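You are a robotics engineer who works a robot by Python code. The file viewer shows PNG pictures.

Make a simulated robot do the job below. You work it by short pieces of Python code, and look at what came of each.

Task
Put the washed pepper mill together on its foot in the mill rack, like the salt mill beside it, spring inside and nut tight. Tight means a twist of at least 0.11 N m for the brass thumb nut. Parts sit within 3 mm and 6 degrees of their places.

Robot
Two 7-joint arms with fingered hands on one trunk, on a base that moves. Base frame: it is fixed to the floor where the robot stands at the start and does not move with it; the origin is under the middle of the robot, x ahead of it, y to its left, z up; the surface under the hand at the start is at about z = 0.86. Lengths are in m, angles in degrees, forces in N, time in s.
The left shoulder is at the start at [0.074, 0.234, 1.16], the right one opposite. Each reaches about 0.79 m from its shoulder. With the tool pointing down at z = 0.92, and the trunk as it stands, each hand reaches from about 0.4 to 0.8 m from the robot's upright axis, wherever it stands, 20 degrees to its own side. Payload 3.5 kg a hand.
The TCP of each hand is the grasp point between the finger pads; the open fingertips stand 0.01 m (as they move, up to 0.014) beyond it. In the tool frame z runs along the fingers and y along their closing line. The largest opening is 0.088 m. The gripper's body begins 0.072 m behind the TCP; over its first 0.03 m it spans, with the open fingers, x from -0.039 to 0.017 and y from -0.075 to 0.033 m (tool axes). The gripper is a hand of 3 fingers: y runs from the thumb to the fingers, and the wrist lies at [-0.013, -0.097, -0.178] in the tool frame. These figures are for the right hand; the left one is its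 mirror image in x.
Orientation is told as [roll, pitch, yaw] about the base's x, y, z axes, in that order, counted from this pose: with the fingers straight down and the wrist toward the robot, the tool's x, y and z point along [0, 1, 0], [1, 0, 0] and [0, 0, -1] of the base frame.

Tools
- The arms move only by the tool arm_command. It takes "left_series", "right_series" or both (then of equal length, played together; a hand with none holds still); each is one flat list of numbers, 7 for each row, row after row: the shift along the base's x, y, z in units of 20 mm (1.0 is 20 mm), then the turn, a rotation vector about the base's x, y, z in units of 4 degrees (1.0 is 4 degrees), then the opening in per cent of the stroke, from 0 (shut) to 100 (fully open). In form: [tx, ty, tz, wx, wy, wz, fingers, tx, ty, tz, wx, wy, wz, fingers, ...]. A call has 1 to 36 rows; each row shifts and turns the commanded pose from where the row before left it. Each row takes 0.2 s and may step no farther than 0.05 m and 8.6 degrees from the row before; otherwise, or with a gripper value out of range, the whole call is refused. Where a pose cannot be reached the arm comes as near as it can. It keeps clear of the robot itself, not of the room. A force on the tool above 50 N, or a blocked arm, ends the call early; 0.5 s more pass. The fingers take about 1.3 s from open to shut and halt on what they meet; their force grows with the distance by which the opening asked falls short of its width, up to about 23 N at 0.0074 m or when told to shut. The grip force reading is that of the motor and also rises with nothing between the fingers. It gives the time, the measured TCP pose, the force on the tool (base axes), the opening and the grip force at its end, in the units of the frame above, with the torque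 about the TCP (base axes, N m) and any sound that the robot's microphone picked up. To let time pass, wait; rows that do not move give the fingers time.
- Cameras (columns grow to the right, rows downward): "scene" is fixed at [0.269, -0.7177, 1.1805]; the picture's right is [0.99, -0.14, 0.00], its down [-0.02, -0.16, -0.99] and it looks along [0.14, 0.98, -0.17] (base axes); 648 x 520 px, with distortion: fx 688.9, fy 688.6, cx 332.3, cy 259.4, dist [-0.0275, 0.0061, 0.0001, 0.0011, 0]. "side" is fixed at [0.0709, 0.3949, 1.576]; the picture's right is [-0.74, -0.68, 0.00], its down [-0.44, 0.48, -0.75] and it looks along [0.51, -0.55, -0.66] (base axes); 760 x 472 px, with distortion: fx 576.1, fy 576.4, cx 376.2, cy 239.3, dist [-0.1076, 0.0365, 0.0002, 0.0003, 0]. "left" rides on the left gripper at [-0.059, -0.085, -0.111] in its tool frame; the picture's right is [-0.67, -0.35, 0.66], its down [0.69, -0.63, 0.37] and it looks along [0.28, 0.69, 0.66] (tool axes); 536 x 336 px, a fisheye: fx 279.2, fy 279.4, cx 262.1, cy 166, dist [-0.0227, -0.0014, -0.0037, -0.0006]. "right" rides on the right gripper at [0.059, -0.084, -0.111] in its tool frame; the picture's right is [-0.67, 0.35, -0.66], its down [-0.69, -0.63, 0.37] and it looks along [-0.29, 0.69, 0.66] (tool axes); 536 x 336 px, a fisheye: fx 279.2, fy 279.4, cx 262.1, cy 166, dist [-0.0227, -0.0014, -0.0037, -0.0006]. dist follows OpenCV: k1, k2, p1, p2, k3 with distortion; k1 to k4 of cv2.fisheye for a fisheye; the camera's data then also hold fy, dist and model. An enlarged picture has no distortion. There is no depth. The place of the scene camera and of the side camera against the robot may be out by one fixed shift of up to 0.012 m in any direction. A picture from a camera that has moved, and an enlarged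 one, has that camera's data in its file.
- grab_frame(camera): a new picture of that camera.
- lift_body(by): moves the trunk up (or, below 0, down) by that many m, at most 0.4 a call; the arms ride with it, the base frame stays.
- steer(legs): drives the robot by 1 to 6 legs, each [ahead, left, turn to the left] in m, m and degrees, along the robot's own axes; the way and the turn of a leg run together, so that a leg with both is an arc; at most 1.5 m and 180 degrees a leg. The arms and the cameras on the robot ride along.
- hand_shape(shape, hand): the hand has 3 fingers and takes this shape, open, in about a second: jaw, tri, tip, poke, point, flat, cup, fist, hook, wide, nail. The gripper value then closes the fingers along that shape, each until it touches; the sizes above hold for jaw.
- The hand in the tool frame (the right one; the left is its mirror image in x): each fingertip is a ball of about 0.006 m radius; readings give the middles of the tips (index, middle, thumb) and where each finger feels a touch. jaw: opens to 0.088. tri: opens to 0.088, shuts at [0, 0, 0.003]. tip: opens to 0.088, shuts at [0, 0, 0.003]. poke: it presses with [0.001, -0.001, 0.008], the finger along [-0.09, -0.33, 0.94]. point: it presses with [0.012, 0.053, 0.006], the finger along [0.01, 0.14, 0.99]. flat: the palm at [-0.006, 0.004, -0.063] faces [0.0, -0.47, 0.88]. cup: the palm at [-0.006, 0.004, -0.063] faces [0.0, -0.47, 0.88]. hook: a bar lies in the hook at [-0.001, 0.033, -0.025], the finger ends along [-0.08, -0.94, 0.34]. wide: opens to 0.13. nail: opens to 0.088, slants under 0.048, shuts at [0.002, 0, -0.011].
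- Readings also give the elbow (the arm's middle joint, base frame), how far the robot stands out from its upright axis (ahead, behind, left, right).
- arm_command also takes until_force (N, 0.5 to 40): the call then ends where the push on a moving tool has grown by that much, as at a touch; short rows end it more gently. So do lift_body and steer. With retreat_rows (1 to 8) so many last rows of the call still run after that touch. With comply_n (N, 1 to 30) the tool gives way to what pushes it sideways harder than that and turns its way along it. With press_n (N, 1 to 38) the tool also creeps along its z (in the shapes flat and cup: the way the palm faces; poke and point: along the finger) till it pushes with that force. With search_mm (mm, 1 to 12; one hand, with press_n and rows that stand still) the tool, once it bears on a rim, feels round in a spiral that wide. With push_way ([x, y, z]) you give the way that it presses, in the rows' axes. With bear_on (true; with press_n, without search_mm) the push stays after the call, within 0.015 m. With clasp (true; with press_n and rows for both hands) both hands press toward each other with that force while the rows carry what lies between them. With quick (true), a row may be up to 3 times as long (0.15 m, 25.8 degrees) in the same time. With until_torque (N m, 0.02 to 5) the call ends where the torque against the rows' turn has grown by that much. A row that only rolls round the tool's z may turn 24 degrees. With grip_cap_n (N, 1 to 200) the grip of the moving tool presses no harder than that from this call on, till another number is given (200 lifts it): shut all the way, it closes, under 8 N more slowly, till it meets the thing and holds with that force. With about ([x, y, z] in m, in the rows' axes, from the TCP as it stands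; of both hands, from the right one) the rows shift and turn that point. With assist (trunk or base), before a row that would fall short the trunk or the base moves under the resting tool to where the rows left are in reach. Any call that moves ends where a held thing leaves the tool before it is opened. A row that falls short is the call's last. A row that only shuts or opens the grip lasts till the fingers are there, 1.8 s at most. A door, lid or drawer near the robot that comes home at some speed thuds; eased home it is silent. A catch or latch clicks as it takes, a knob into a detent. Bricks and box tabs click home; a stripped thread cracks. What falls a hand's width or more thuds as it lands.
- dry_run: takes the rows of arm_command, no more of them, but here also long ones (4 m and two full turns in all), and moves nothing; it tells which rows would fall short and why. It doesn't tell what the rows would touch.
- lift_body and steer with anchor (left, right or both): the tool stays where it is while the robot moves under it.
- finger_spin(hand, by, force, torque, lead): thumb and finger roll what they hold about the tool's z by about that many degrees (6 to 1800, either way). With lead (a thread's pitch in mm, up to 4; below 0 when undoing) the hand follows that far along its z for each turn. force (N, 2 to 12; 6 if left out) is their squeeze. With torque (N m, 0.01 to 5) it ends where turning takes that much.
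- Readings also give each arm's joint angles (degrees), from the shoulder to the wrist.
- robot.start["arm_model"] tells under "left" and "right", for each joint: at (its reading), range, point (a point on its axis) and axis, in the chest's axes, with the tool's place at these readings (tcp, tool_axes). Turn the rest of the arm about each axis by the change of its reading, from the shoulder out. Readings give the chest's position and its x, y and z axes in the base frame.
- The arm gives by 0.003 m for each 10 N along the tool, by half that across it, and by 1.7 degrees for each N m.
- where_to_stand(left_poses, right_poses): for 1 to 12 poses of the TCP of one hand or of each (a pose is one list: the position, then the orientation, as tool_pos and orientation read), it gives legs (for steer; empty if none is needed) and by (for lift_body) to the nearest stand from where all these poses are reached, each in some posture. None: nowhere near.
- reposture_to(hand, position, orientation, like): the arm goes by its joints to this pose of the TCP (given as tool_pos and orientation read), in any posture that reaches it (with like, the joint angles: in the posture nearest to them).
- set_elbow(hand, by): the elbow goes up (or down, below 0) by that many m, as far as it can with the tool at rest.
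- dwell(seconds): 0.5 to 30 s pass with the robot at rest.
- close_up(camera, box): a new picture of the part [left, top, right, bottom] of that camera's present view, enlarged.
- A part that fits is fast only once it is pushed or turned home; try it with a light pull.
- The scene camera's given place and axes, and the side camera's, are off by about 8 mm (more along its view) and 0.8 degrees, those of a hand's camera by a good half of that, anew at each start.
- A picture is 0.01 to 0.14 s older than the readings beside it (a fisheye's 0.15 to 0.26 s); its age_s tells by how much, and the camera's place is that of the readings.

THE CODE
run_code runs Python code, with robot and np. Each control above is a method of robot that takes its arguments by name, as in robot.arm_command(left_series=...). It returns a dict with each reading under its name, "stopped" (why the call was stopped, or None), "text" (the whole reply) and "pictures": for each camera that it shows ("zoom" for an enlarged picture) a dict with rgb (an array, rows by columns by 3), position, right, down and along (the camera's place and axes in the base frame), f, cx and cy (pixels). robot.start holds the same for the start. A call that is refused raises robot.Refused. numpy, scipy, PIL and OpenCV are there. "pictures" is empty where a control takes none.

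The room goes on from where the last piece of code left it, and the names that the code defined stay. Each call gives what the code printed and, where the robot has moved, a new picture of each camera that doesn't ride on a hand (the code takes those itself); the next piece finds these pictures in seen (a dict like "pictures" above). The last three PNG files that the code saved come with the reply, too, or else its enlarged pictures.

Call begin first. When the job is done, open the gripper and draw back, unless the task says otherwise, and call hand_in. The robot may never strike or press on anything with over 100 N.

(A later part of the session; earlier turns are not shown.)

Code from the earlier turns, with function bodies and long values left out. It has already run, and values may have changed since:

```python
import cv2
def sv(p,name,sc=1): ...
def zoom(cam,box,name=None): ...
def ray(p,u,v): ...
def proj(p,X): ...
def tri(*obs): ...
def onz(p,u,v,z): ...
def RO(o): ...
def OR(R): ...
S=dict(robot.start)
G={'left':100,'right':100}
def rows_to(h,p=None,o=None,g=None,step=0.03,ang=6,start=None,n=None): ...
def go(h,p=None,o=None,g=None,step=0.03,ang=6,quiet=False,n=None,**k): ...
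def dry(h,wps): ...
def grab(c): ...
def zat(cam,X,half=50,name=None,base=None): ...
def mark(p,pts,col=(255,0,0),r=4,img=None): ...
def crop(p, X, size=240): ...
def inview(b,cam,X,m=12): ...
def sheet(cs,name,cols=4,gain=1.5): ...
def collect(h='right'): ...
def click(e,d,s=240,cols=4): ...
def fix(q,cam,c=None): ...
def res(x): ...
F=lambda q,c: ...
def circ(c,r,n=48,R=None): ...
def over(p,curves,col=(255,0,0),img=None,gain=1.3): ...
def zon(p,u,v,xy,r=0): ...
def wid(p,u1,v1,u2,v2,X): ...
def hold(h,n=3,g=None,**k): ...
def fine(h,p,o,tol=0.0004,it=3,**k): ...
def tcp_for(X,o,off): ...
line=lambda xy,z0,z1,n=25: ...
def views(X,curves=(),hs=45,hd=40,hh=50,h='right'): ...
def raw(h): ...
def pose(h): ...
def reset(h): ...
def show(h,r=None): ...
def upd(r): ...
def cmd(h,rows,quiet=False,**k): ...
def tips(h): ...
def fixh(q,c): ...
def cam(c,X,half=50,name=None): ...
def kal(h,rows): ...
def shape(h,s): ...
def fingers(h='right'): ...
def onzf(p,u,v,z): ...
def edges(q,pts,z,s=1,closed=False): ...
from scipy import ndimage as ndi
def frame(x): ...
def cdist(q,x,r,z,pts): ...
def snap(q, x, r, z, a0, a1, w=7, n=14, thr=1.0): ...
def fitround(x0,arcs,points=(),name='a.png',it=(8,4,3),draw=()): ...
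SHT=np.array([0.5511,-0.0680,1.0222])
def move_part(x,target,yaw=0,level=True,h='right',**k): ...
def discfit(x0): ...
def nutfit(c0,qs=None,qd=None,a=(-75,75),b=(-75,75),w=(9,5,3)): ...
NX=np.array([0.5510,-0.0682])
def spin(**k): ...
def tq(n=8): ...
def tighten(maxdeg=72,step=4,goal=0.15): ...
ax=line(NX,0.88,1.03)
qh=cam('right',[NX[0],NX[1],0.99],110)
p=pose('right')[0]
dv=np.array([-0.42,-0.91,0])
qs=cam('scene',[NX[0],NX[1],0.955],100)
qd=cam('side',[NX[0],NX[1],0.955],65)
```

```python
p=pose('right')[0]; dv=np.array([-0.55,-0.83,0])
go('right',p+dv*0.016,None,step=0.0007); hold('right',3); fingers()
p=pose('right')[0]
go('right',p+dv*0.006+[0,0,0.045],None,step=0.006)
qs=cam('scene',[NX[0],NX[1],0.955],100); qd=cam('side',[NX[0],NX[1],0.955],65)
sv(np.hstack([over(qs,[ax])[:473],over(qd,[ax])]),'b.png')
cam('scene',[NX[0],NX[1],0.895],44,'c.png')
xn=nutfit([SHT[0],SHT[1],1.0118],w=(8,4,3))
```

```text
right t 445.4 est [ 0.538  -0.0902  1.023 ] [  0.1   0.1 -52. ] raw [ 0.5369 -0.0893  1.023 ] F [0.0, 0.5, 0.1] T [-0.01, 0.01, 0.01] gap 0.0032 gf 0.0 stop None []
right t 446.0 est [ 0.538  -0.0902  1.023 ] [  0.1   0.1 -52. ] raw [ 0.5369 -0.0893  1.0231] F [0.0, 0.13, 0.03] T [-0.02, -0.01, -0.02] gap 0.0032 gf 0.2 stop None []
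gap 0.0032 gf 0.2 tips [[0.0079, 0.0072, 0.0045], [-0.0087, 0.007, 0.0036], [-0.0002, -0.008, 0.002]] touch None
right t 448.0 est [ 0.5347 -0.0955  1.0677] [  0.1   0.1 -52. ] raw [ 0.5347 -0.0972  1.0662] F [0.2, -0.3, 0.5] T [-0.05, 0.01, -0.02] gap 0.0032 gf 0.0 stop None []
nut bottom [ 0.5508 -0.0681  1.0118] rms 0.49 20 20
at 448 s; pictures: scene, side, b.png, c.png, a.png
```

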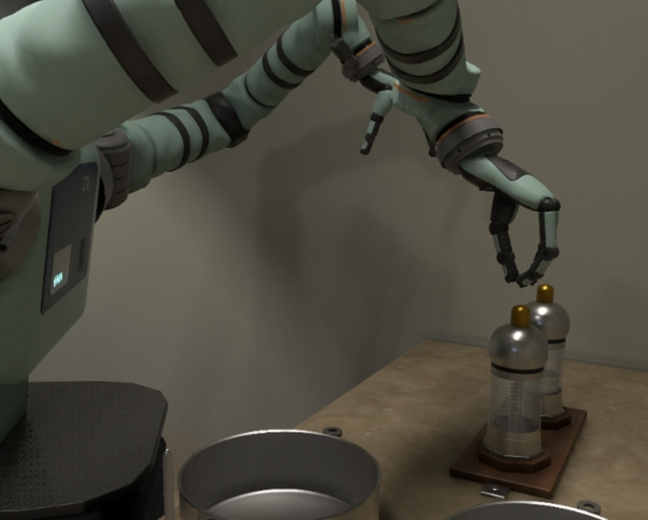

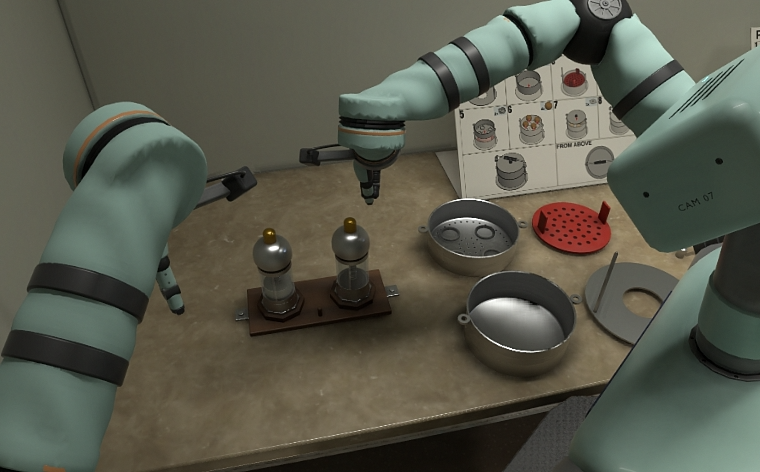

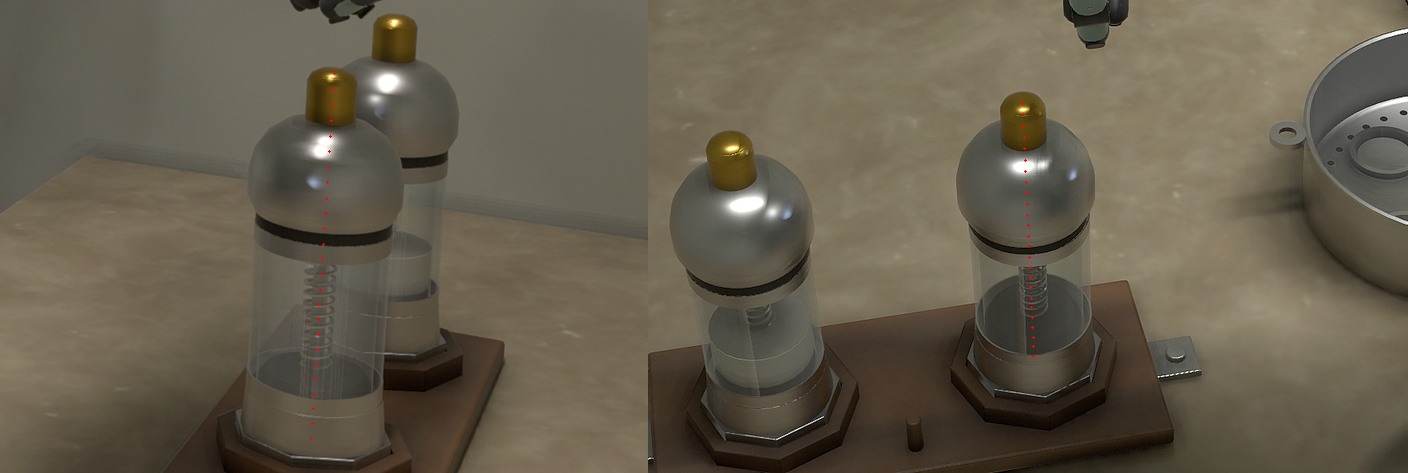

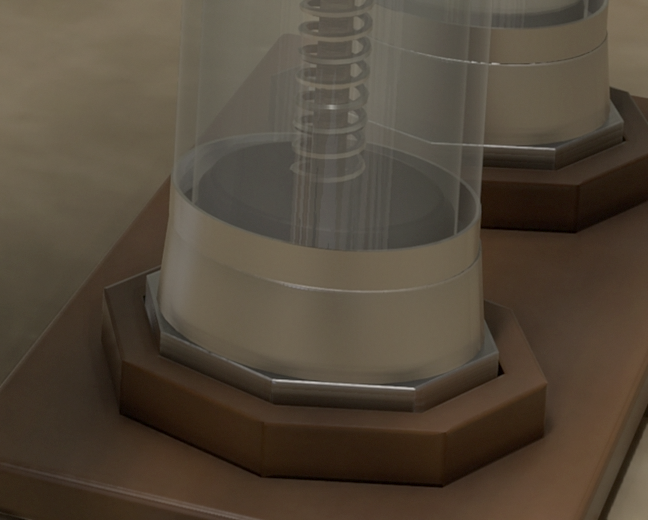

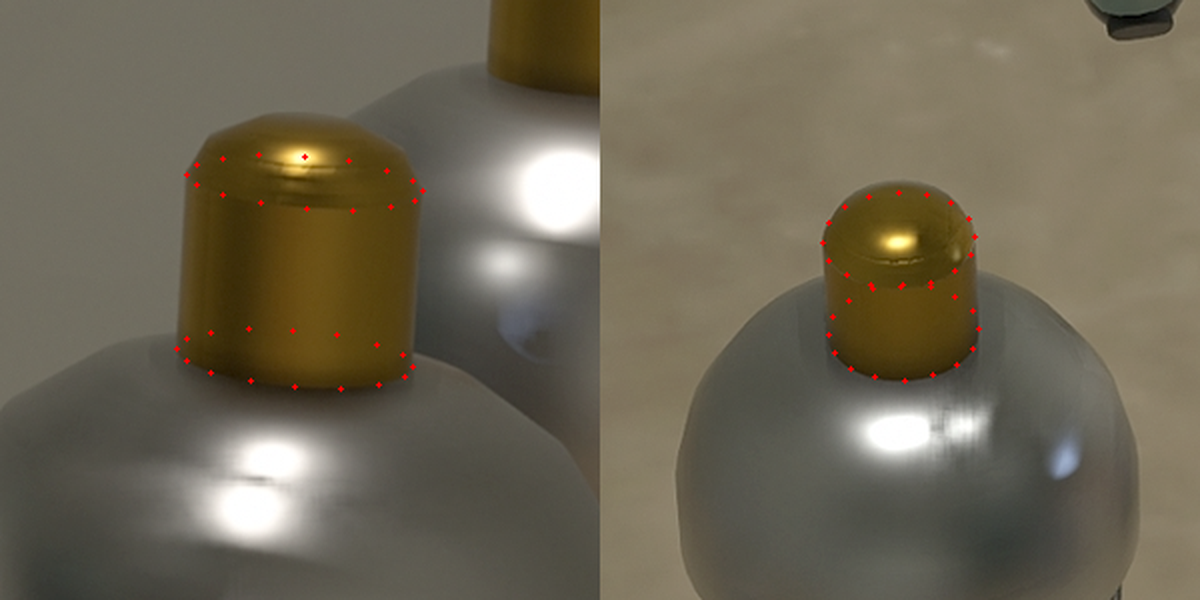

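```python
def ztop(show=False):
    # height of the nut's crown and its x, from its outline in the scene camera (averaged pictures)
    X=np.array([0.5509,-0.0681,1.033]); qq=[cam('scene',X-[0,0,.012],43) for i in range(3)]; q=qq[0]
    f=np.mean([a['rgb'].astype(float) for a in qq],0); y=(f[...,0]-f[...,2])/(f[...,0]+f[...,2]+10); g=f.mean(2)
    u,v=proj(q,X); u=int(round(u)); v=int(round(v)); s=np.linalg.norm(X-q['position'])/q['f']*1000
    prof=ndi.gaussian_filter1d(f[v-25:v+25,u-8:u+9,2].mean(1),0.8); gr=-np.gradient(prof); k=gr.argmax(); k=k+0.5*(gr[k-1]-gr[k+1])/(gr[k-1]-2*gr[k]+gr[k+1])
    o,d=ray(q,u,v-25+k); t=np.linalg.norm((X-o)[:2])/np.linalg.norm(d[:2])
    if show: sv(over(q,[]),'b.png')
    return round((o[2]+t*d[2])*1000,3)
print(ztop(),ztop())
NX=np.array([0.5509,-0.0681])
go('right',[NX[0],NX[1],1.07],[0,0,10],g=30)
shape('right','tip'); hold('right',1,g=36,grip_cap_n=200,quiet=True); hold('right',2,quiet=True)
go('right',[NX[0],NX[1],1.045],[0,0,10],step=0.008)
go('right',[NX[0]+0.0003,NX[1],1.0118+0.0085+0.0025],[0,0,10],step=0.005); hold('right',2); fingers()
print(ztop(),ztop())
c=np.r_[NX,1.0118]
V=views(c+[0,0,.01],[circ(c,0.0094,16),tips('right')],hs=43,hd=39,hh=55)
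```

```text
1032.574 1032.577
right t 450.6 est [ 0.5518 -0.0684  1.0707] [ 0.1  0.  10.1] raw [ 0.5522 -0.0685  1.0711] F [-0.2, -0.7, 0.2] T [0.02, 0.04, 0.01] gap 0.0224 gf 0.0 stop None []
right t 455.1 est [ 0.5506 -0.068   1.0444] [ 0.1  0.  10. ] raw [ 0.5502 -0.0678  1.0436] F [-0.3, 0.0, 0.2] T [0.01, 0.01, 0.02] gap 0.0341 gf 0.0 stop None []
right t 456.4 est [ 0.5512 -0.068   1.0229] [ 0.1  0.  10. ] raw [ 0.5513 -0.0679  1.023 ] F [0.3, 0.5, 0.1] T [-0.04, 0.01, 0.0] gap 0.0341 gf 0.1 stop None []
right t 456.9 est [ 0.5512 -0.068   1.0229] [ 0.1  0.  10. ] raw [ 0.5513 -0.068   1.0232] F [-0.03, -0.09, 0.1] T [-0.03, -0.03, 0.01] gap 0.0341 gf 0.0 stop None []
gap 0.0341 gf 0.0 tips [[-0.0001, 0.0215, 0.0036], [-0.0074, -0.0035, -0.0382], [-0.0003, -0.0232, 0.0023]] touch None
1032.635 1032.634
at 457 s; pictures: scene, side, a.png, b.png, c.png
```

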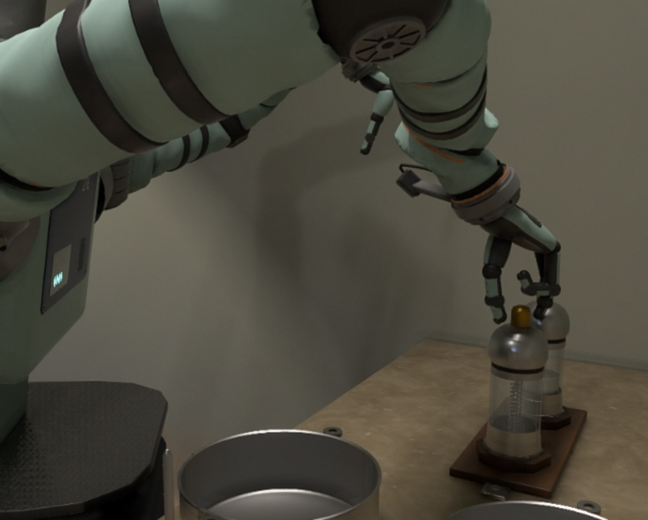

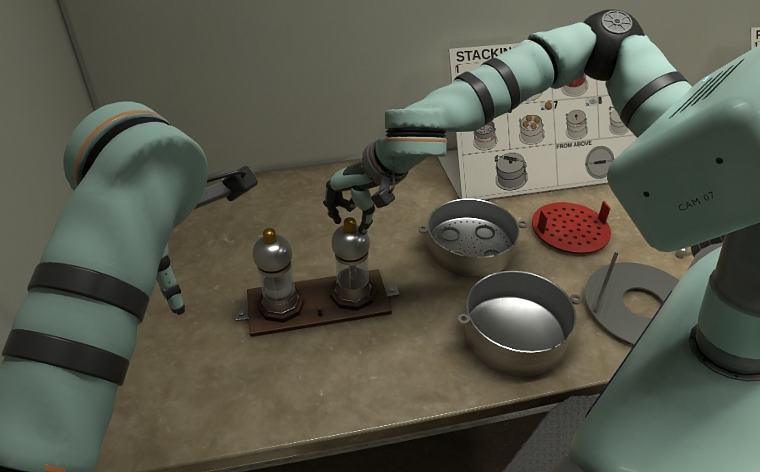

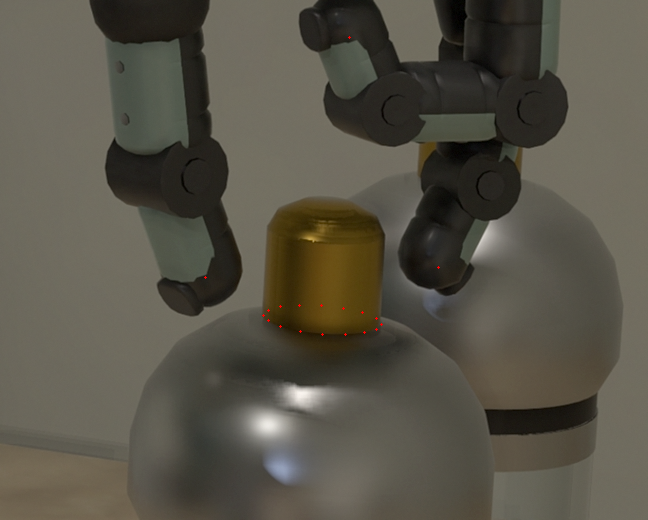

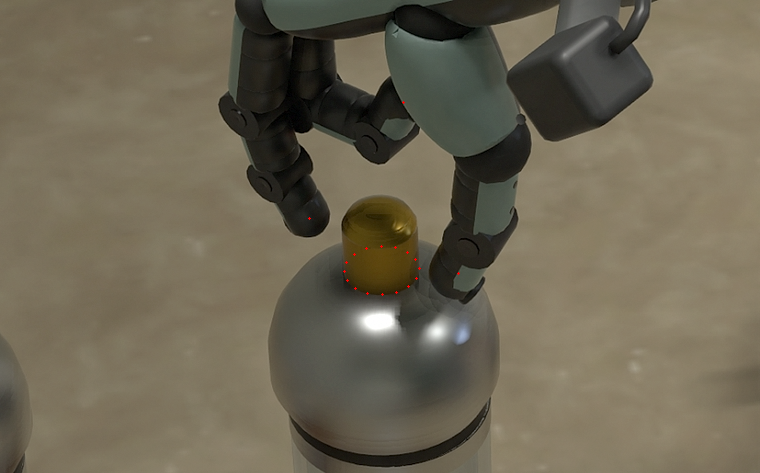

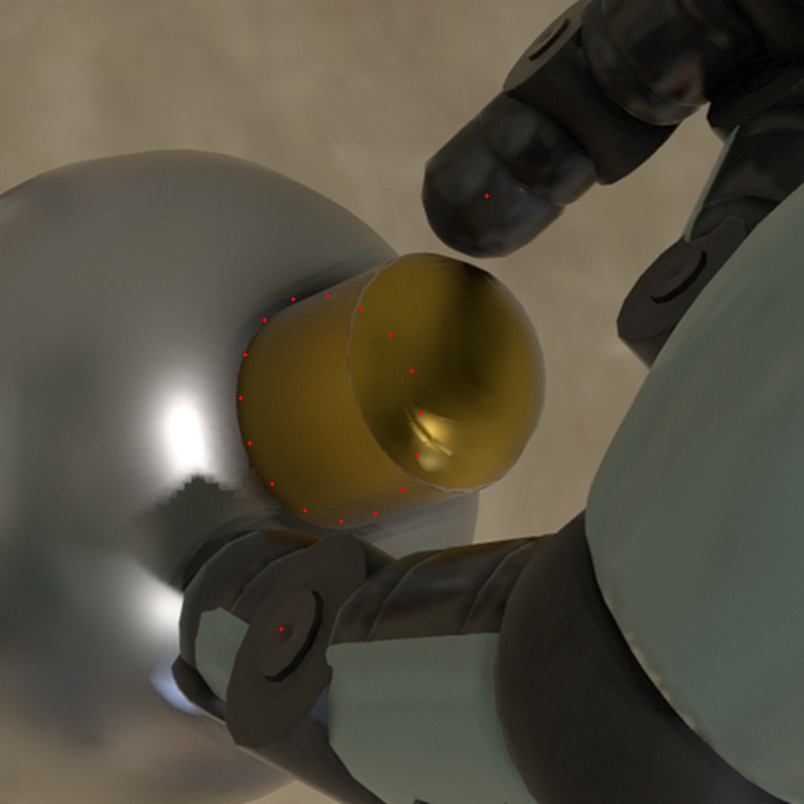

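```python
r=spin(by=120,force=7,torque=0.08,lead=1.0)
print(ztop(),ztop(True))
xn=nutfit([SHT[0],SHT[1],1.0118],w=(8,4,3),a=(-50,70))
```

```text
time_s: 482.1
right_tool_pos: [0.549, -0.0688, 1.0221]
right_orientation: [0.3, -0.2, -51.1]
right_ft_force: [-0.1, 0.1, 0.0]
right_mean force: [0.23, -0.18, 0.13]
right_wrist_torque: [0.02, -0.01, -0.01]
right_finger_gap: 0.0185
right_grasp_force: 0.0
right_shape: tip
right_fingertips: [[0.0013, 0.0147, 0.0043], [-0.0071, -0.003, -0.046], [-0.0004, -0.017, 0.002]]
fingers rolled: 120.0
strokes: 4
1032.58 1032.569
nut bottom [ 0.5513 -0.0676  1.0117] rms 0.28 20 8
at 482 s; pictures: scene, side, b.png, a.png
```

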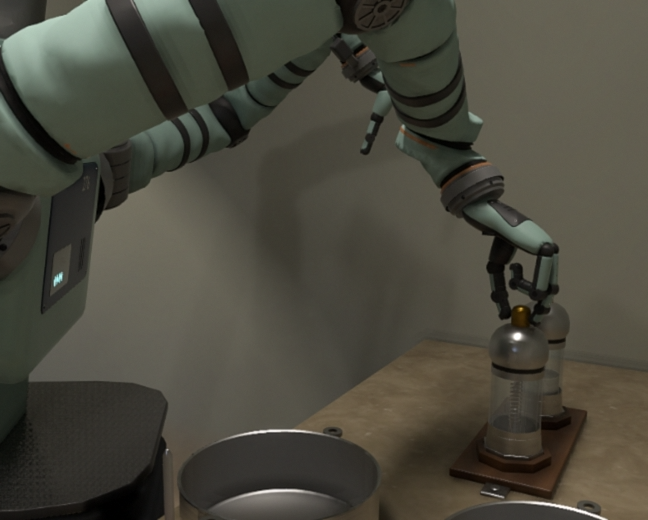

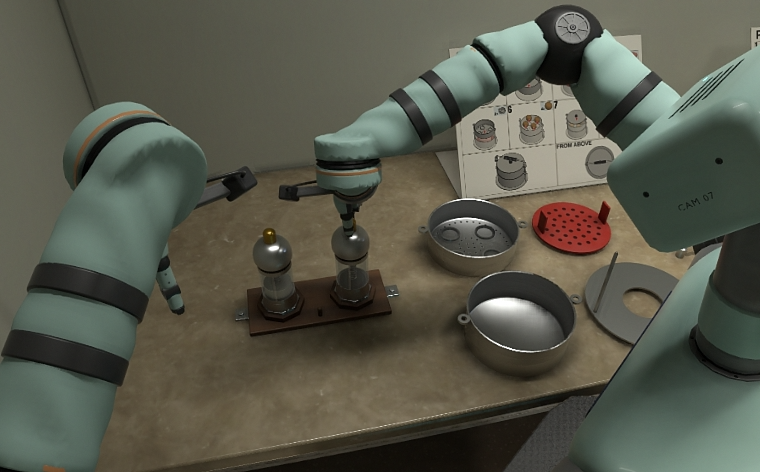

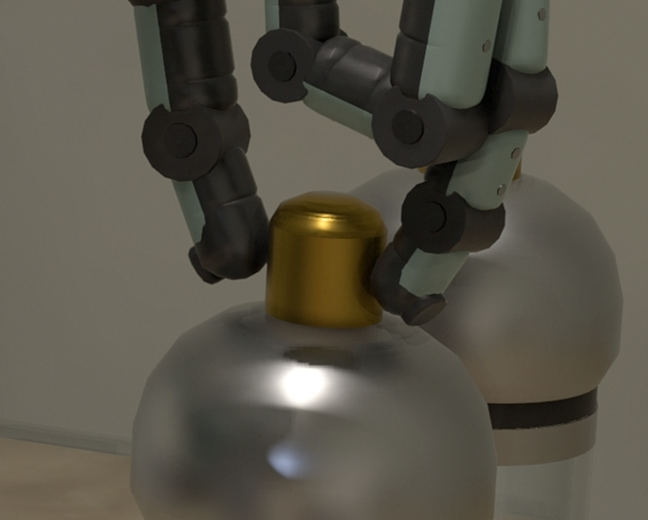

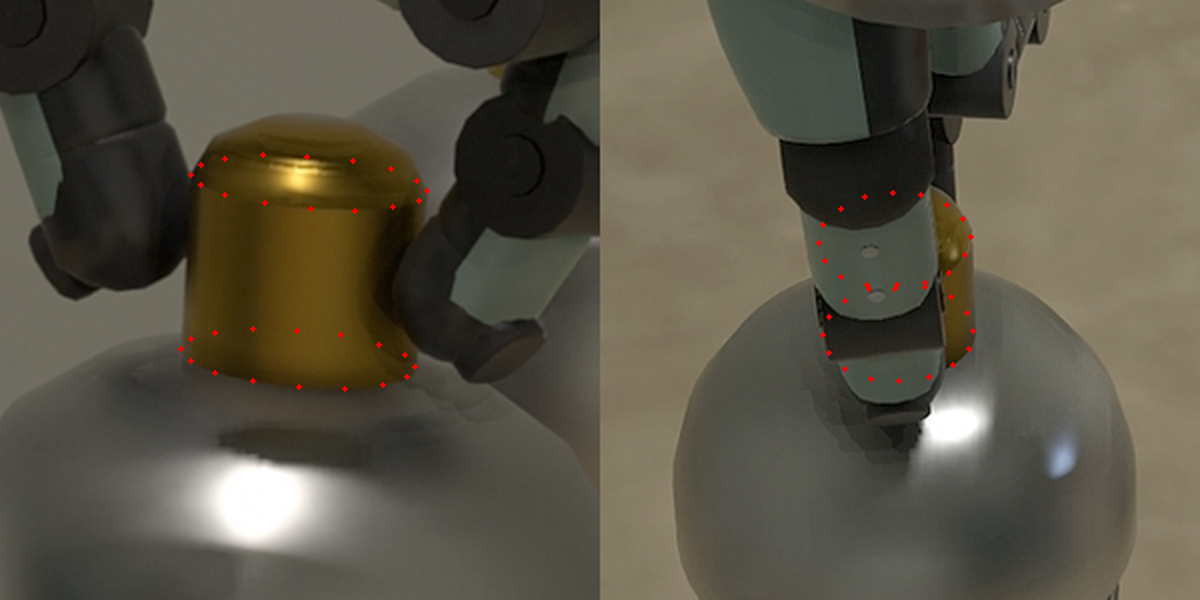

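```python
def avg(c,X,half,n=3):
    qq=[cam(c,X,half) for i in range(n)]; q=dict(qq[0]); q['rgb']=np.mean([a['rgb'].astype(float) for a in qq],0).astype(np.uint8); return q
def snaps(): return [avg('scene',[NX[0],NX[1],0.925],43),avg('scene',[NX[0],NX[1],1.0],43),avg('side',[NX[0],NX[1],0.92],39)]
def stretch(a):
    a=a.astype(float); lo,hi=np.percentile(a,[1,99]); return np.clip((a-lo)/(hi-lo)*255,0,255).astype(np.uint8)
hold('right',1,g=36,quiet=True); hold('right',2,quiet=True)
go('right',[NX[0]+0.0003,NX[1],1.023],[0,0,10],ang=4); hold('right',2,quiet=True)
A=snaps(); print(ztop())
r=spin(by=30,force=6)
hold('right',1,g=36,quiet=True); hold('right',2,quiet=True)
B=snaps(); print(ztop())
sv(np.hstack([stretch(A[0]['rgb'][:,124:524]),stretch(B[0]['rgb'][:,124:524]),np.clip(128+4*(A[0]['rgb'].astype(int)-B[0]['rgb'])[:,124:524],0,255).astype(np.uint8)]),'a.png',1.3)
sv(np.hstack([stretch(A[1]['rgb'][:,124:524]),stretch(B[1]['rgb'][:,124:524]),np.clip(128+4*(A[1]['rgb'].astype(int)-B[1]['rgb'])[:,124:524],0,255).astype(np.uint8)]),'b.png',1.3)
sv(np.hstack([stretch(A[2]['rgb'][:,180:580]),stretch(B[2]['rgb'][:,180:580]),np.clip(128+4*(A[2]['rgb'].astype(int)-B[2]['rgb'])[:,180:580],0,255).astype(np.uint8)]),'c.png',1.3)
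```

```text
right t 487.3 est [ 0.5518 -0.0696  1.025 ] [ 0.1  0.2 10.2] raw [ 0.552  -0.0702  1.0258] F [0.6, 0.4, -0.5] T [0.02, 0.0, 0.01] gap 0.0309 gf 0.1 stop None []
1032.604
time_s: 497.1
right_tool_pos: [0.5521, -0.0698, 1.0259]
right_orientation: [0.1, 0.3, 10.2]
right_ft_force: [-0.3, -0.4, 0.0]
right_mean force: [0.04, -0.16, 0.07]
right_wrist_torque: [-0.04, 0.0, -0.02]
right_finger_gap: 0.02
right_grasp_force: 0.1
right_shape: tip
right_fingertips: [[0.0057, 0.0149, 0.0044], [-0.0069, -0.0024, -0.0421], [-0.0058, -0.0169, 0.0029]]
fingers rolled: 31.0
strokes: 3
1032.603
at 498 s; pictures: scene, side, a.png, b.png, c.png
```

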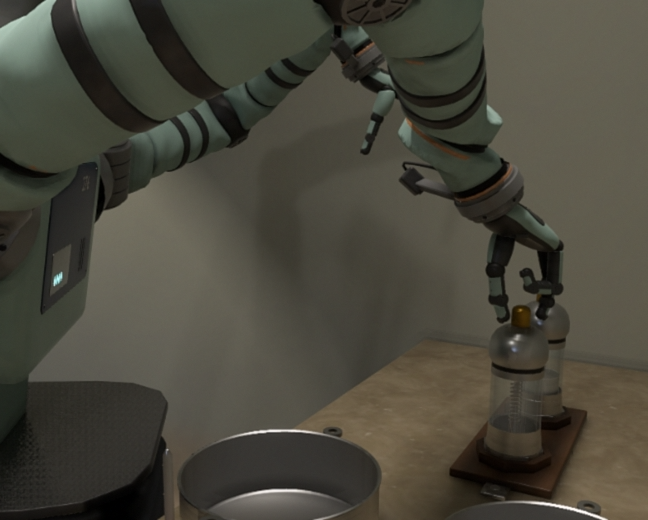

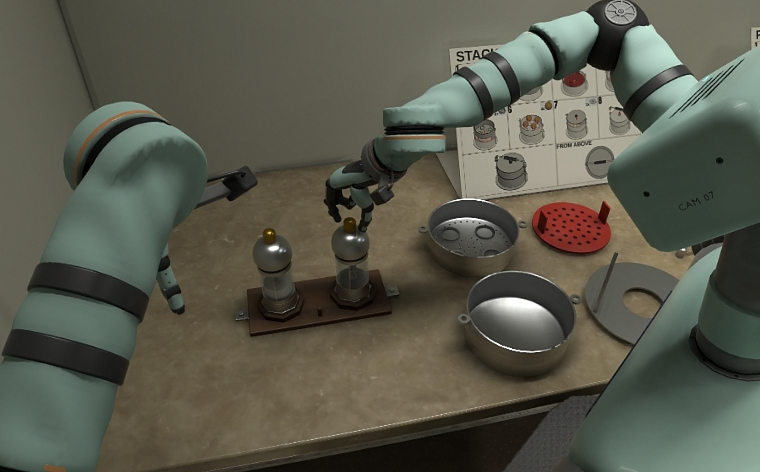

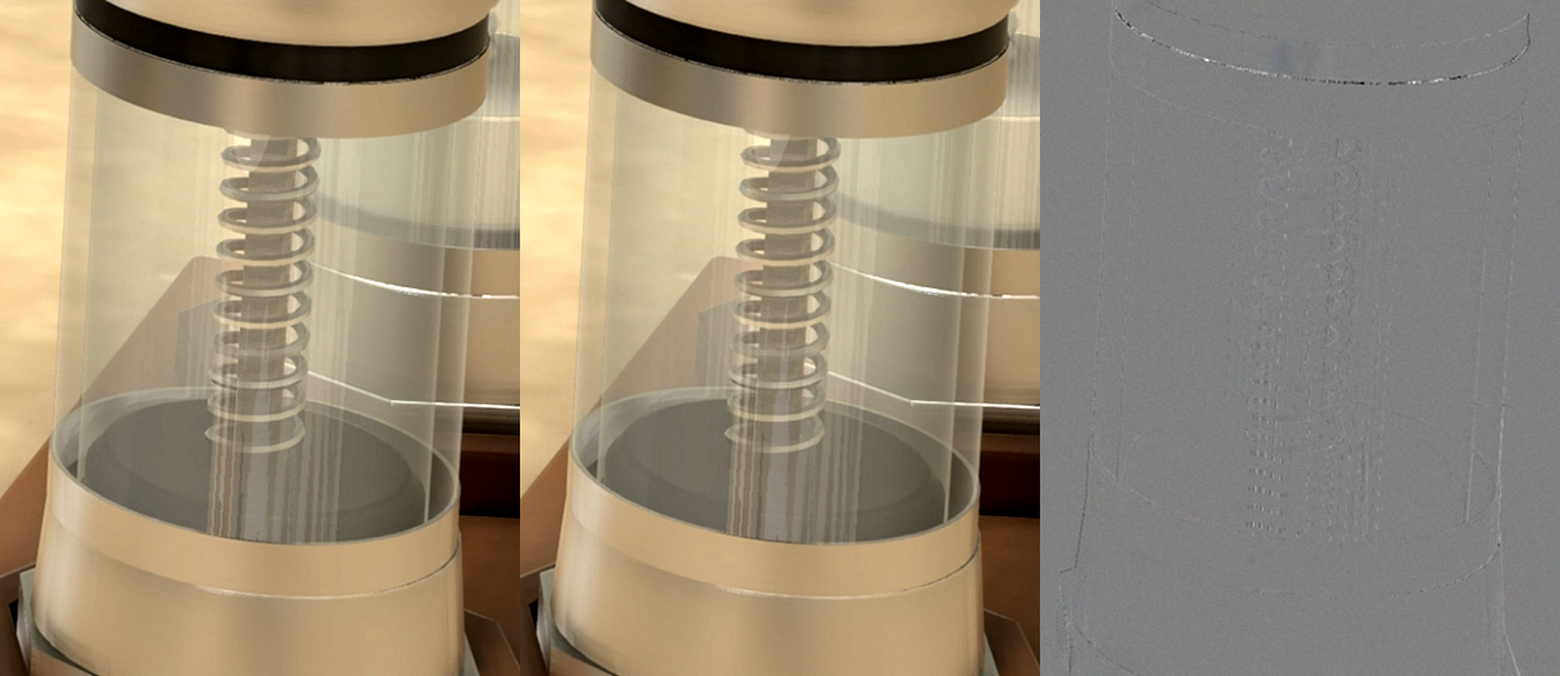

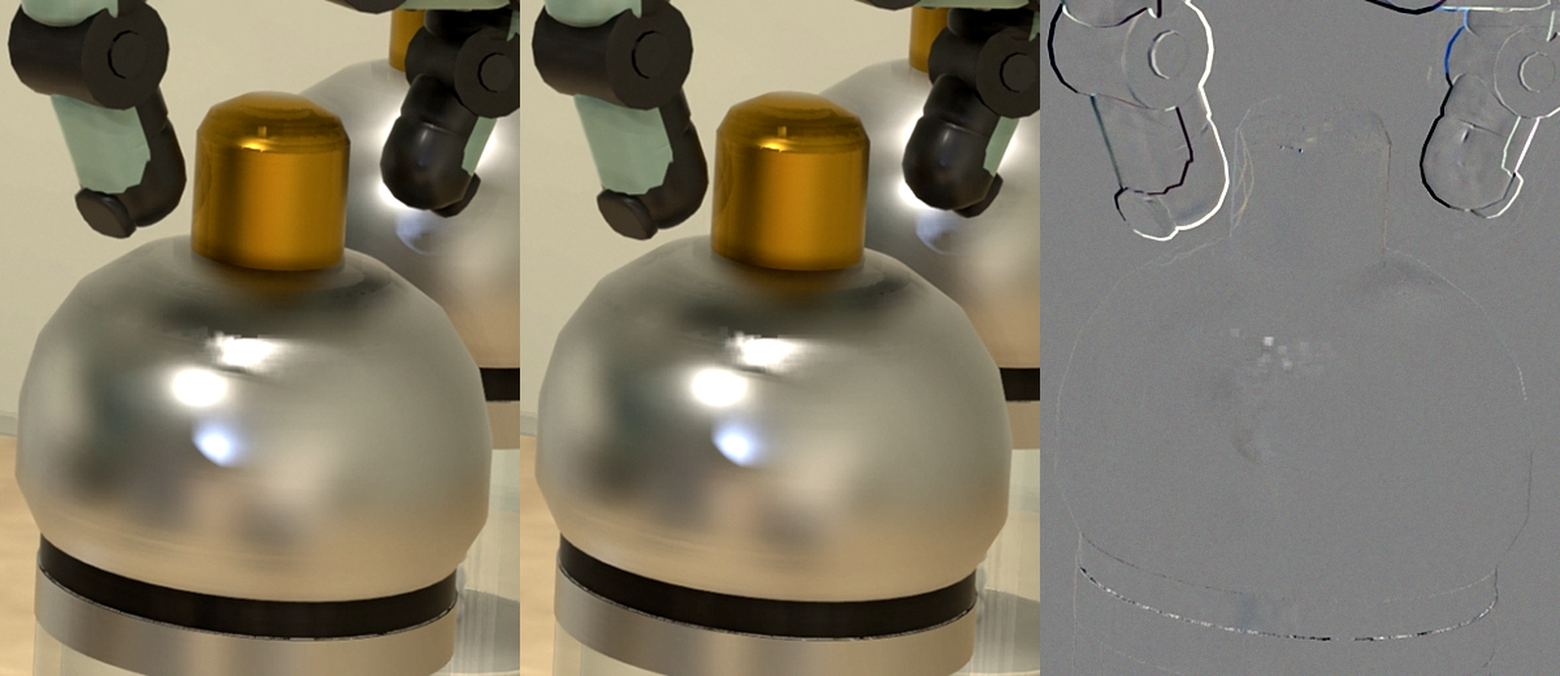

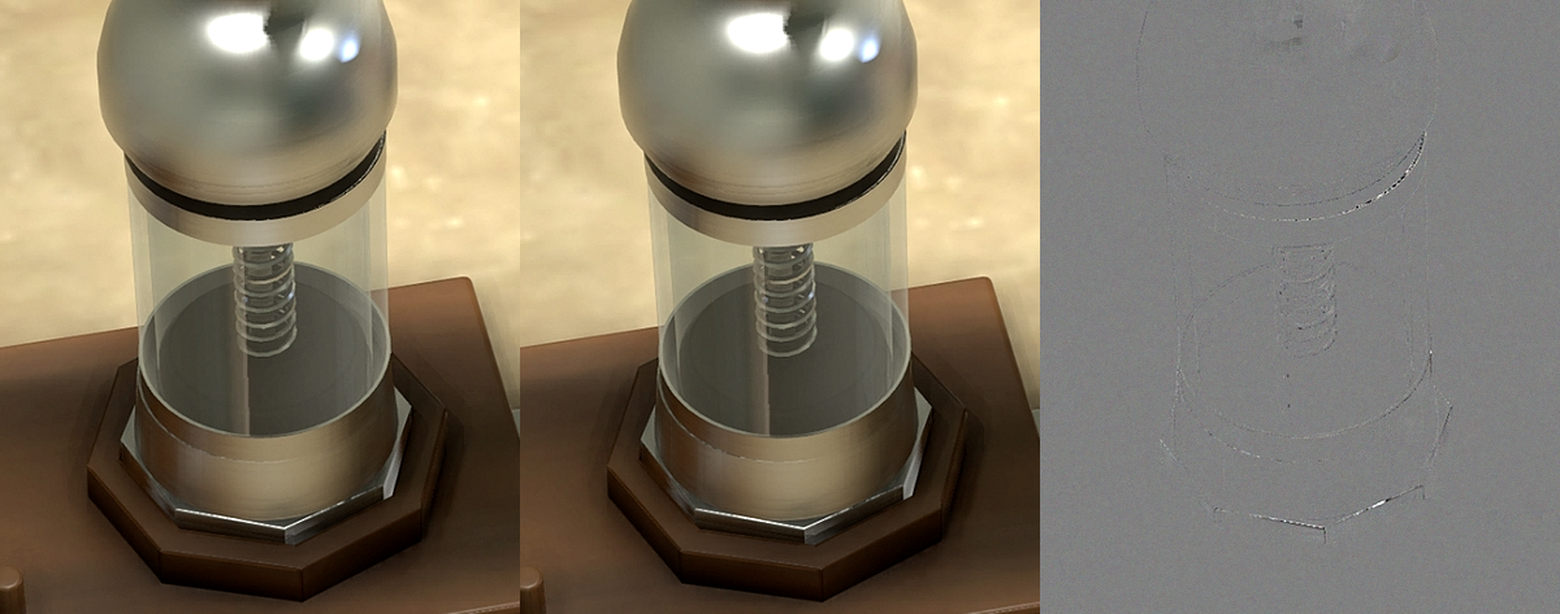

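```python
def lean():
    # sideways shift of the dome in the scene and side cameras, from its silhouette, in mm against the upright pictures
    out=[]
    for c,ref,X,hf,box in (('scene',REF[0],[NX[0],NX[1],0.975],43,(230,330,150,500)),('side',REF[1],[NX[0],NX[1],0.965],39,(200,290,260,500))):
        q=cam(c,X,hf); g=lambda a: cv2.cvtColor(a,cv2.COLOR_RGB2GRAY)
        m=cv2.matchTemplate(g(q['rgb']),g(ref['rgb'])[box[0]:box[1],box[2]:box[3]],cv2.TM_CCOEFF_NORMED); y,x=np.unravel_index(m.argmax(),m.shape)
        s=np.linalg.norm(np.array(X)-q['position'])/q['f']*1000; out+=[(x-box[2])*s,(y-box[0])*s]
    return np.round(out,1)
REF=[cam('scene',[NX[0],NX[1],0.975],43),cam('side',[NX[0],NX[1],0.965],39)]
reset('right')
go('right',[NX[0]+0.0003,NX[1],1.0228],None); hold('right',2,quiet=True)
def log(tag=''):
    T,Fm=tq(4); ft=np.array(S['right_fingertips'])*1000
    print(tag,'yaw',S['right_orientation'][2],'T',T.round(3),'F',Fm.round(1),'gf',S['right_grasp_force'],'idx',ft[0].round(1),'mid',ft[1].round(1),'th',ft[2].round(1),'lean',lean())
    return T
log('open')
hold('right',1,g=24,quiet=True); hold('right',1,g=12,grip_cap_n=200,quiet=True); hold('right',2,quiet=True); log('light'); fingers()
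hold('right',1,g=4,quiet=True); hold('right',2,quiet=True); log('firm'); fingers()
for i in range(5):
    cmd('right',[[0,0,0,0,0,-0.75,G['right']]],quiet=True); print('  first',S['right_wrist_torque']); T=log(i)
    if T[2]>0.14 or np.abs(lean()).max()>2.5: break
fingers(); cam('right',pose('right')[0],45,'a.png'); cam('scene',[NX[0],NX[1],1.02],43,'b.png')
```

```text
right t 499.0 est [ 0.5514 -0.0685  1.0223] [ 0.1  0.3 10.2] raw [ 0.5517 -0.069   1.0216] F [-0.1, 0.5, -0.2] T [0.02, 0.01, 0.03] gap 0.0297 gf 0.0 stop None []
open yaw 10.0 T [0.005 0.022 0.008] F [ 0.3 -0.1 -0.1] gf 0.2 idx [ 0.6 22.   4.1] mid [ -7.2  -2.7 -39.1] th [ -1.2 -22.    1.3] lean [0. 0. 0. 0.]
light yaw 10.0 T [0.005 0.005 0.025] F [ 0.9 -0.4  0. ] gf 12.9 idx [ 0.8 12.9  3.2] mid [ -6.9  -2.1 -49.2] th [  0.8 -12.5   1.9] lean [0. 0. 0. 0.]
gap 0.0145 gf 12.9 tips [[0.0008, 0.0129, 0.0032], [-0.0069, -0.0021, -0.0492], [0.0008, -0.0125, 0.0019]] touch [[0.0004, 0.0085, 0.0032], None, [0.0011, -0.0089, 0.0024]]
firm yaw 10.1 T [ 0.01  -0.03   0.062] F [ 0.5 -0.3  0. ] gf 23.1 idx [ 0.3 10.4  3. ] mid [ -7.3  -2.1 -50.5] th [  0.8 -12.5   1.9] lean [0. 0. 0. 0.]
gap 0.0119 gf 23.1 tips [[0.0003, 0.0104, 0.003], [-0.0073, -0.0021, -0.0505], [0.0008, -0.0125, 0.0019]] touch [[-0.0002, 0.0081, 0.0026], None, [0.0013, -0.0095, 0.0024]]
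  first [0.01, -0.06, 0.11]
0 yaw 7.3 T [ 0.023 -0.03   0.06 ] F [ 0.9 -0.1  0.4] gf 22.7 idx [ 0.3 10.4  3. ] mid [ -7.3  -2.1 -50.5] th [ -0.1 -13.4   2.1] lean [-0.2  0.   0.3  0. ]
  first [0.01, -0.04, 0.1]
1 yaw 4.0 T [-0.005 -0.032  0.078] F [ 0.3  0.4 -0.5] gf 22.6 idx [ 0.3 10.4  3. ] mid [ -7.3  -2.1 -50.5] th [ -0.1 -13.4   2.1] lean [-0.2  0.   0.3  0. ]
  first [0.0, -0.07, 0.12]
2 yaw 1.4 T [ 0.008 -0.038  0.105] F [ 0.2  0.2 -0.2] gf 23.2 idx [ 0.3 10.4  3. ] mid [ -7.3  -2.1 -50.5] th [ -0.1 -13.4   2.1] lean [0. 0. 0. 0.]
  first [0.02, 0.0, 0.12]
3 yaw -1.9 T [ 0.    -0.032  0.11 ] F [-1.   0.3 -0.7] gf 22.9 idx [ 0.3 10.4  3. ] mid [ -7.3  -2.1 -50.5] th [ -0.1 -13.4   2.1] lean [ 0.4  0.   0.  -0.3]
  first [-0.02, -0.04, 0.11]
4 yaw -4.8 T [ 0.025 -0.035  0.107] F [ 1.4 -0.4 -0.4] gf 23.0 idx [ 0.3 10.4  3. ] mid [ -7.3  -2.1 -50.5] th [ -0.1 -13.4   2.1] lean [-0.2  0.   0.   0. ]
gap 0.0112 gf 23.0 tips [[0.0003, 0.0104, 0.003], [-0.0073, -0.0021, -0.0505], [-0.0001, -0.0134, 0.0021]] touch [[-0.0004, 0.0076, 0.0025], None, [0.0001, -0.0091, 0.0018]]
at 518 s; pictures: scene, side, a.png, b.png
```

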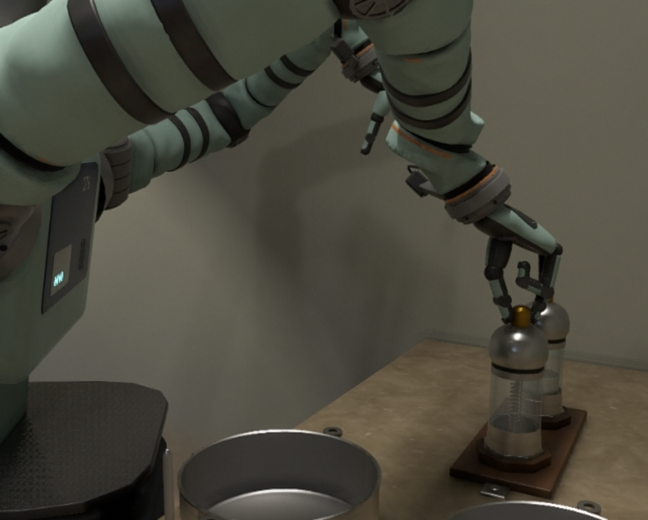

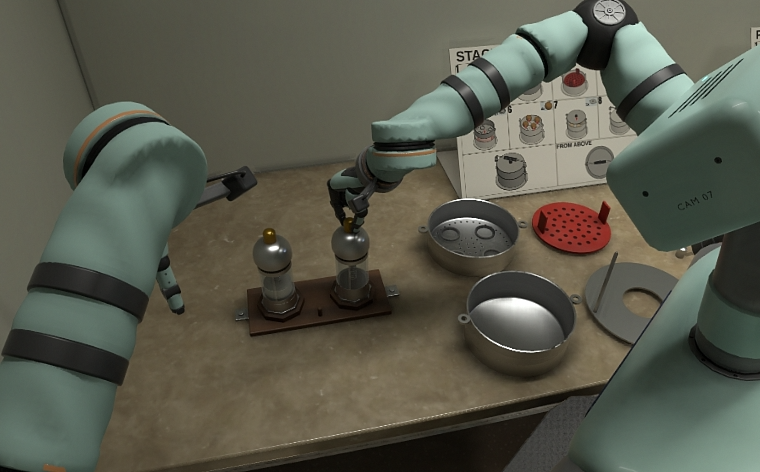

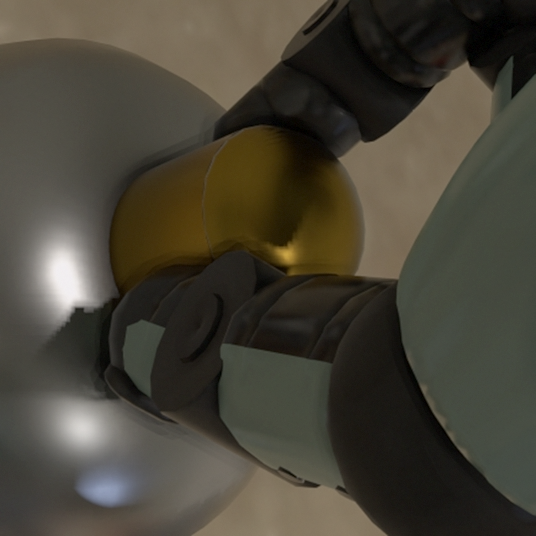

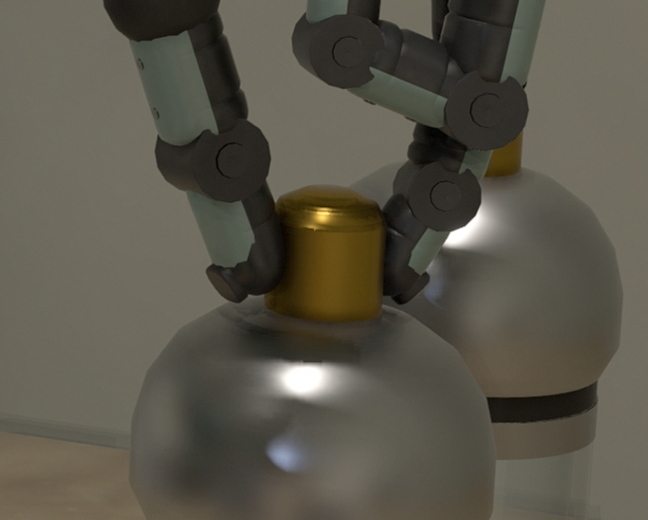

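```python
def log(tag='',n=8):
    T,Fm=tq(n); ft=np.array(S['right_fingertips'])*1000; L=lean()
    print(tag,'yaw',S['right_orientation'][2],'T',T.round(3),'F',Fm.round(1),'gf',S['right_grasp_force'],'idx',ft[0].round(1),'th',ft[2].round(1),'lean',L,'z',ztop())
    return T,L
for i in range(8):
    r=cmd('right',[[0,0,0,0,0,-0.75,G['right']]],quiet=True); f1=S['right_wrist_torque'][2]
    extra=[l for l in r['text'].split('\n') if not l.startswith(('left','right','chest','trunk','stands','robot x','time'))]
    T,L=log(f'{i} first {f1} {extra}')
    if T[2]>0.145 or np.abs(L).max()>2 or extra: break
fingers()
```

```text
0 first 0.14 [] yaw -7.7 T [ 0.011 -0.015  0.11 ] F [ 1.7 -0.8  0.1] gf 23.3 idx [ 0.3 10.4  3. ] th [  1.  -13.    2.3] lean [-0.5 -0.2  0.   0.3] z 1032.683
1 first 0.12 [] yaw -10.8 T [-0.012 -0.031  0.108] F [ 0.2 -0.1 -0.1] gf 23.0 idx [ 0.3 10.4  3. ] th [  1.  -13.    2.3] lean [-0.2 -0.2  0.   0. ] z 1032.672
2 first 0.1 [] yaw -13.5 T [ 0.004 -0.031  0.109] F [-0.1  0.1 -0.3] gf 23.1 idx [ 0.3 10.4  3. ] th [  0.3 -12.7   2.3] lean [0. 0. 0. 0.] z 1032.564
3 first 0.11 [] yaw -16.6 T [ 0.004 -0.038  0.143] F [ 1.8 -0.3 -0. ] gf 23.5 idx [ 0.3 10.4  3. ] th [ -0.4 -12.3   2. ] lean [-0.5 -0.2  0.3  0.3] z 1032.619
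4 first 0.11 [] yaw -19.6 T [ 0.    -0.034  0.139] F [ 0.1 -0.2 -0.1] gf 23.0 idx [ 0.3 10.4  3. ] th [  1.1 -13.4   1.8] lean [-0.4 -0.2  0.   0.3] z 1032.683
5 first 0.13 [] yaw -22.6 T [-0.001 -0.049  0.138] F [ 2.1 -0.9 -0.1] gf 23.2 idx [ 0.3 10.4  3. ] th [  1.1 -13.4   1.8] lean [-0.7 -0.2  0.3  0.3] z 1032.677
6 first 0.14 [] yaw -25.6 T [ 0.002 -0.027  0.148] F [ 0.6 -0.4  1.1] gf 23.2 idx [ 0.3 10.4  3. ] th [  1.1 -13.4   1.8] lean [-0.5 -0.2  0.   0.3] z 1032.657
gap 0.0112 gf 23.2 tips [[0.0003, 0.0104, 0.003], [-0.0073, -0.0021, -0.0505], [0.0011, -0.0134, 0.0018]] touch [[-0.0004, 0.0093, 0.0031], None, [0.0011, -0.0091, 0.0022]]
at 540 s; pictures: scene, side, 1184_zoom.png, 1186_zoom.png, 1188_zoom.png
```

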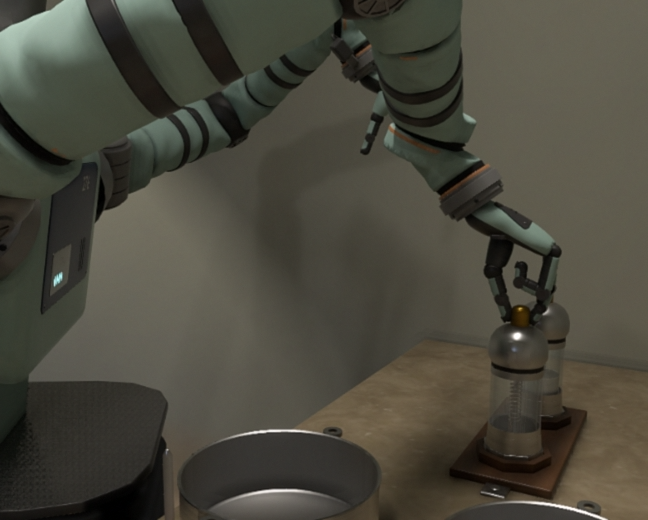

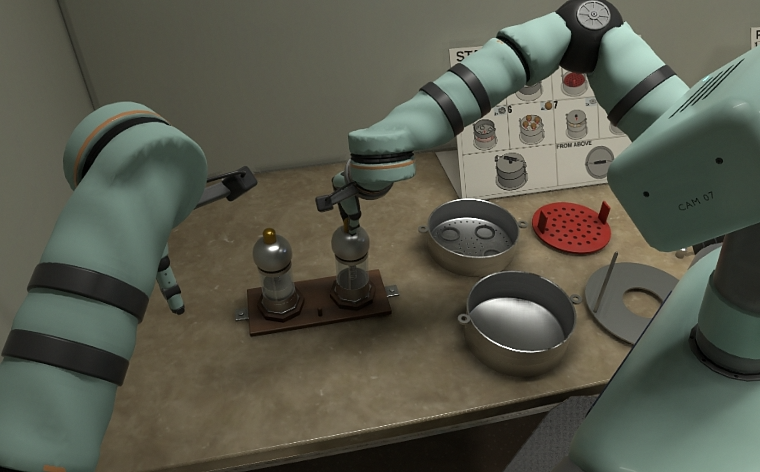

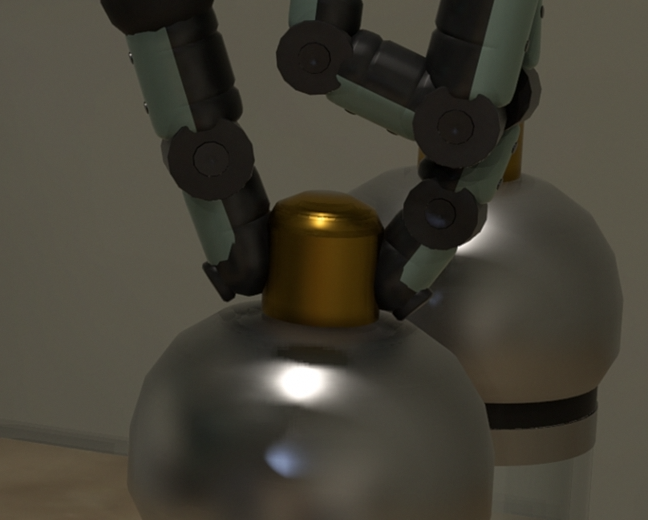

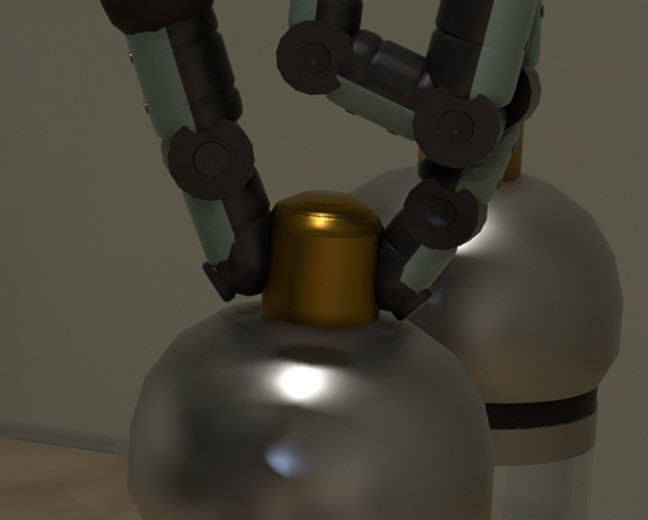

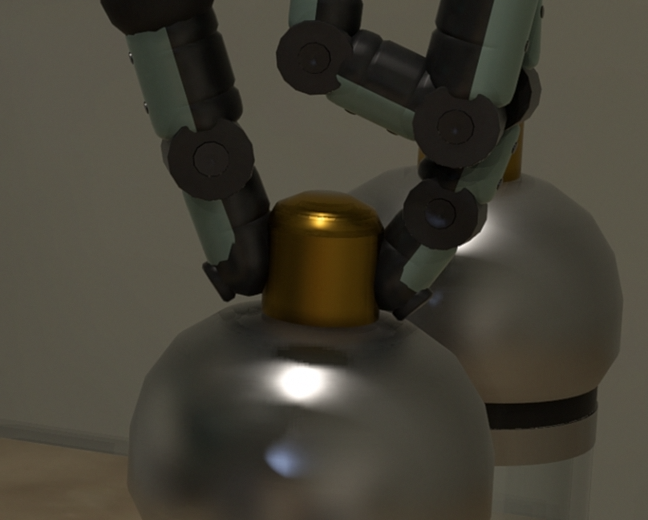

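```python
for i in range(4):
    r=cmd('right',[[0,0,0,0,0,-0.75,G['right']]],quiet=True); f1=S['right_wrist_torque'][2]
    extra=[l for l in r['text'].split('\n') if not l.startswith(('left','right','chest','trunk','stands','robot x','time'))]
    T,L=log(f'{i} first {f1} {extra}',n=12)
    if T[2]>0.165 or np.abs(L).max()>2 or extra: break
hold('right',1,g=14,quiet=True); hold('right',1,g=36,quiet=True); hold('right',2,quiet=True); log('open',12); fingers()
p=pose('right')[0]
go('right',[p[0],p[1],1.075],None,step=0.008)
print('free, open',tq(16))
hold('right',1,g=0,quiet=True); hold('right',3,quiet=True); print('free, shut',tq(16)); fingers()
hold('right',1,g=36,quiet=True); print(ztop(True),lean())
```

```text
0 first 0.13 [] yaw -28.5 T [-0.012 -0.032  0.157] F [ 2.1 -0.6  2. ] gf 23.3 idx [ 0.3 10.4  3. ] th [  0.1 -11.9   2.4] lean [-0.7 -0.2  0.3  0.3] z 1032.635
1 first 0.1 [] yaw -31.7 T [-0.    -0.047  0.147] F [ 0.9 -0.7  1.4] gf 23.3 idx [ 0.3 10.4  3. ] th [  0.1 -11.9   2.4] lean [-0.5 -0.2  0.   0.3] z 1032.671
2 first 0.17 [] yaw -34.8 T [-0.029 -0.042  0.163] F [ 0.8 -1.1  1.3] gf 23.3 idx [ 0.3 10.4  3. ] th [  0.1 -12.2   1. ] lean [-0.2  0.   0.   0. ] z 1032.573
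3 first 0.18 [] yaw -37.7 T [-0.006 -0.024  0.165] F [ 0.4 -0.8  1.3] gf 22.5 idx [ 0.3 10.4  3. ] th [  0.1 -12.2   1. ] lean [0. 0. 0. 0.] z 1032.558
open yaw -37.9 T [0.006 0.005 0.005] F [-0.3 -0.2  0.1] gf 0.1 idx [-0.2 22.3  2.7] th [  0.3 -22.    2.3] lean [0. 0. 0. 0.] z 1032.558
gap 0.0335 gf 0.1 tips [[-0.0002, 0.0223, 0.0027], [-0.0067, -0.0033, -0.0395], [0.0003, -0.022, 0.0023]] touch None
right t 564.8 est [ 0.5512 -0.0682  1.075 ] [ -0.    0.2 -37.7] raw [ 0.551  -0.0681  1.0752] F [0.7, -0.6, 0.1] T [0.02, -0.02, 0.01] gap 0.0335 gf 0.2 stop None []
free, open (array([-0.0006,  0.0031, -0.0069]), array([-0.0125, -0.2562,  0.025 ]))
free, shut (array([0.0031, 0.0056, 0.0006]), array([ 0.2187, -0.1625,  0.0312]))
gap 0.0 gf 23.0 tips [[0.0042, -0.0103, -0.0031], [-0.0072, 0.0012, -0.046], [-0.004, 0.0101, -0.0037]] touch None
1032.504 [0. 0. 0. 0.]
at 579 s; pictures: scene, side, b.png
```

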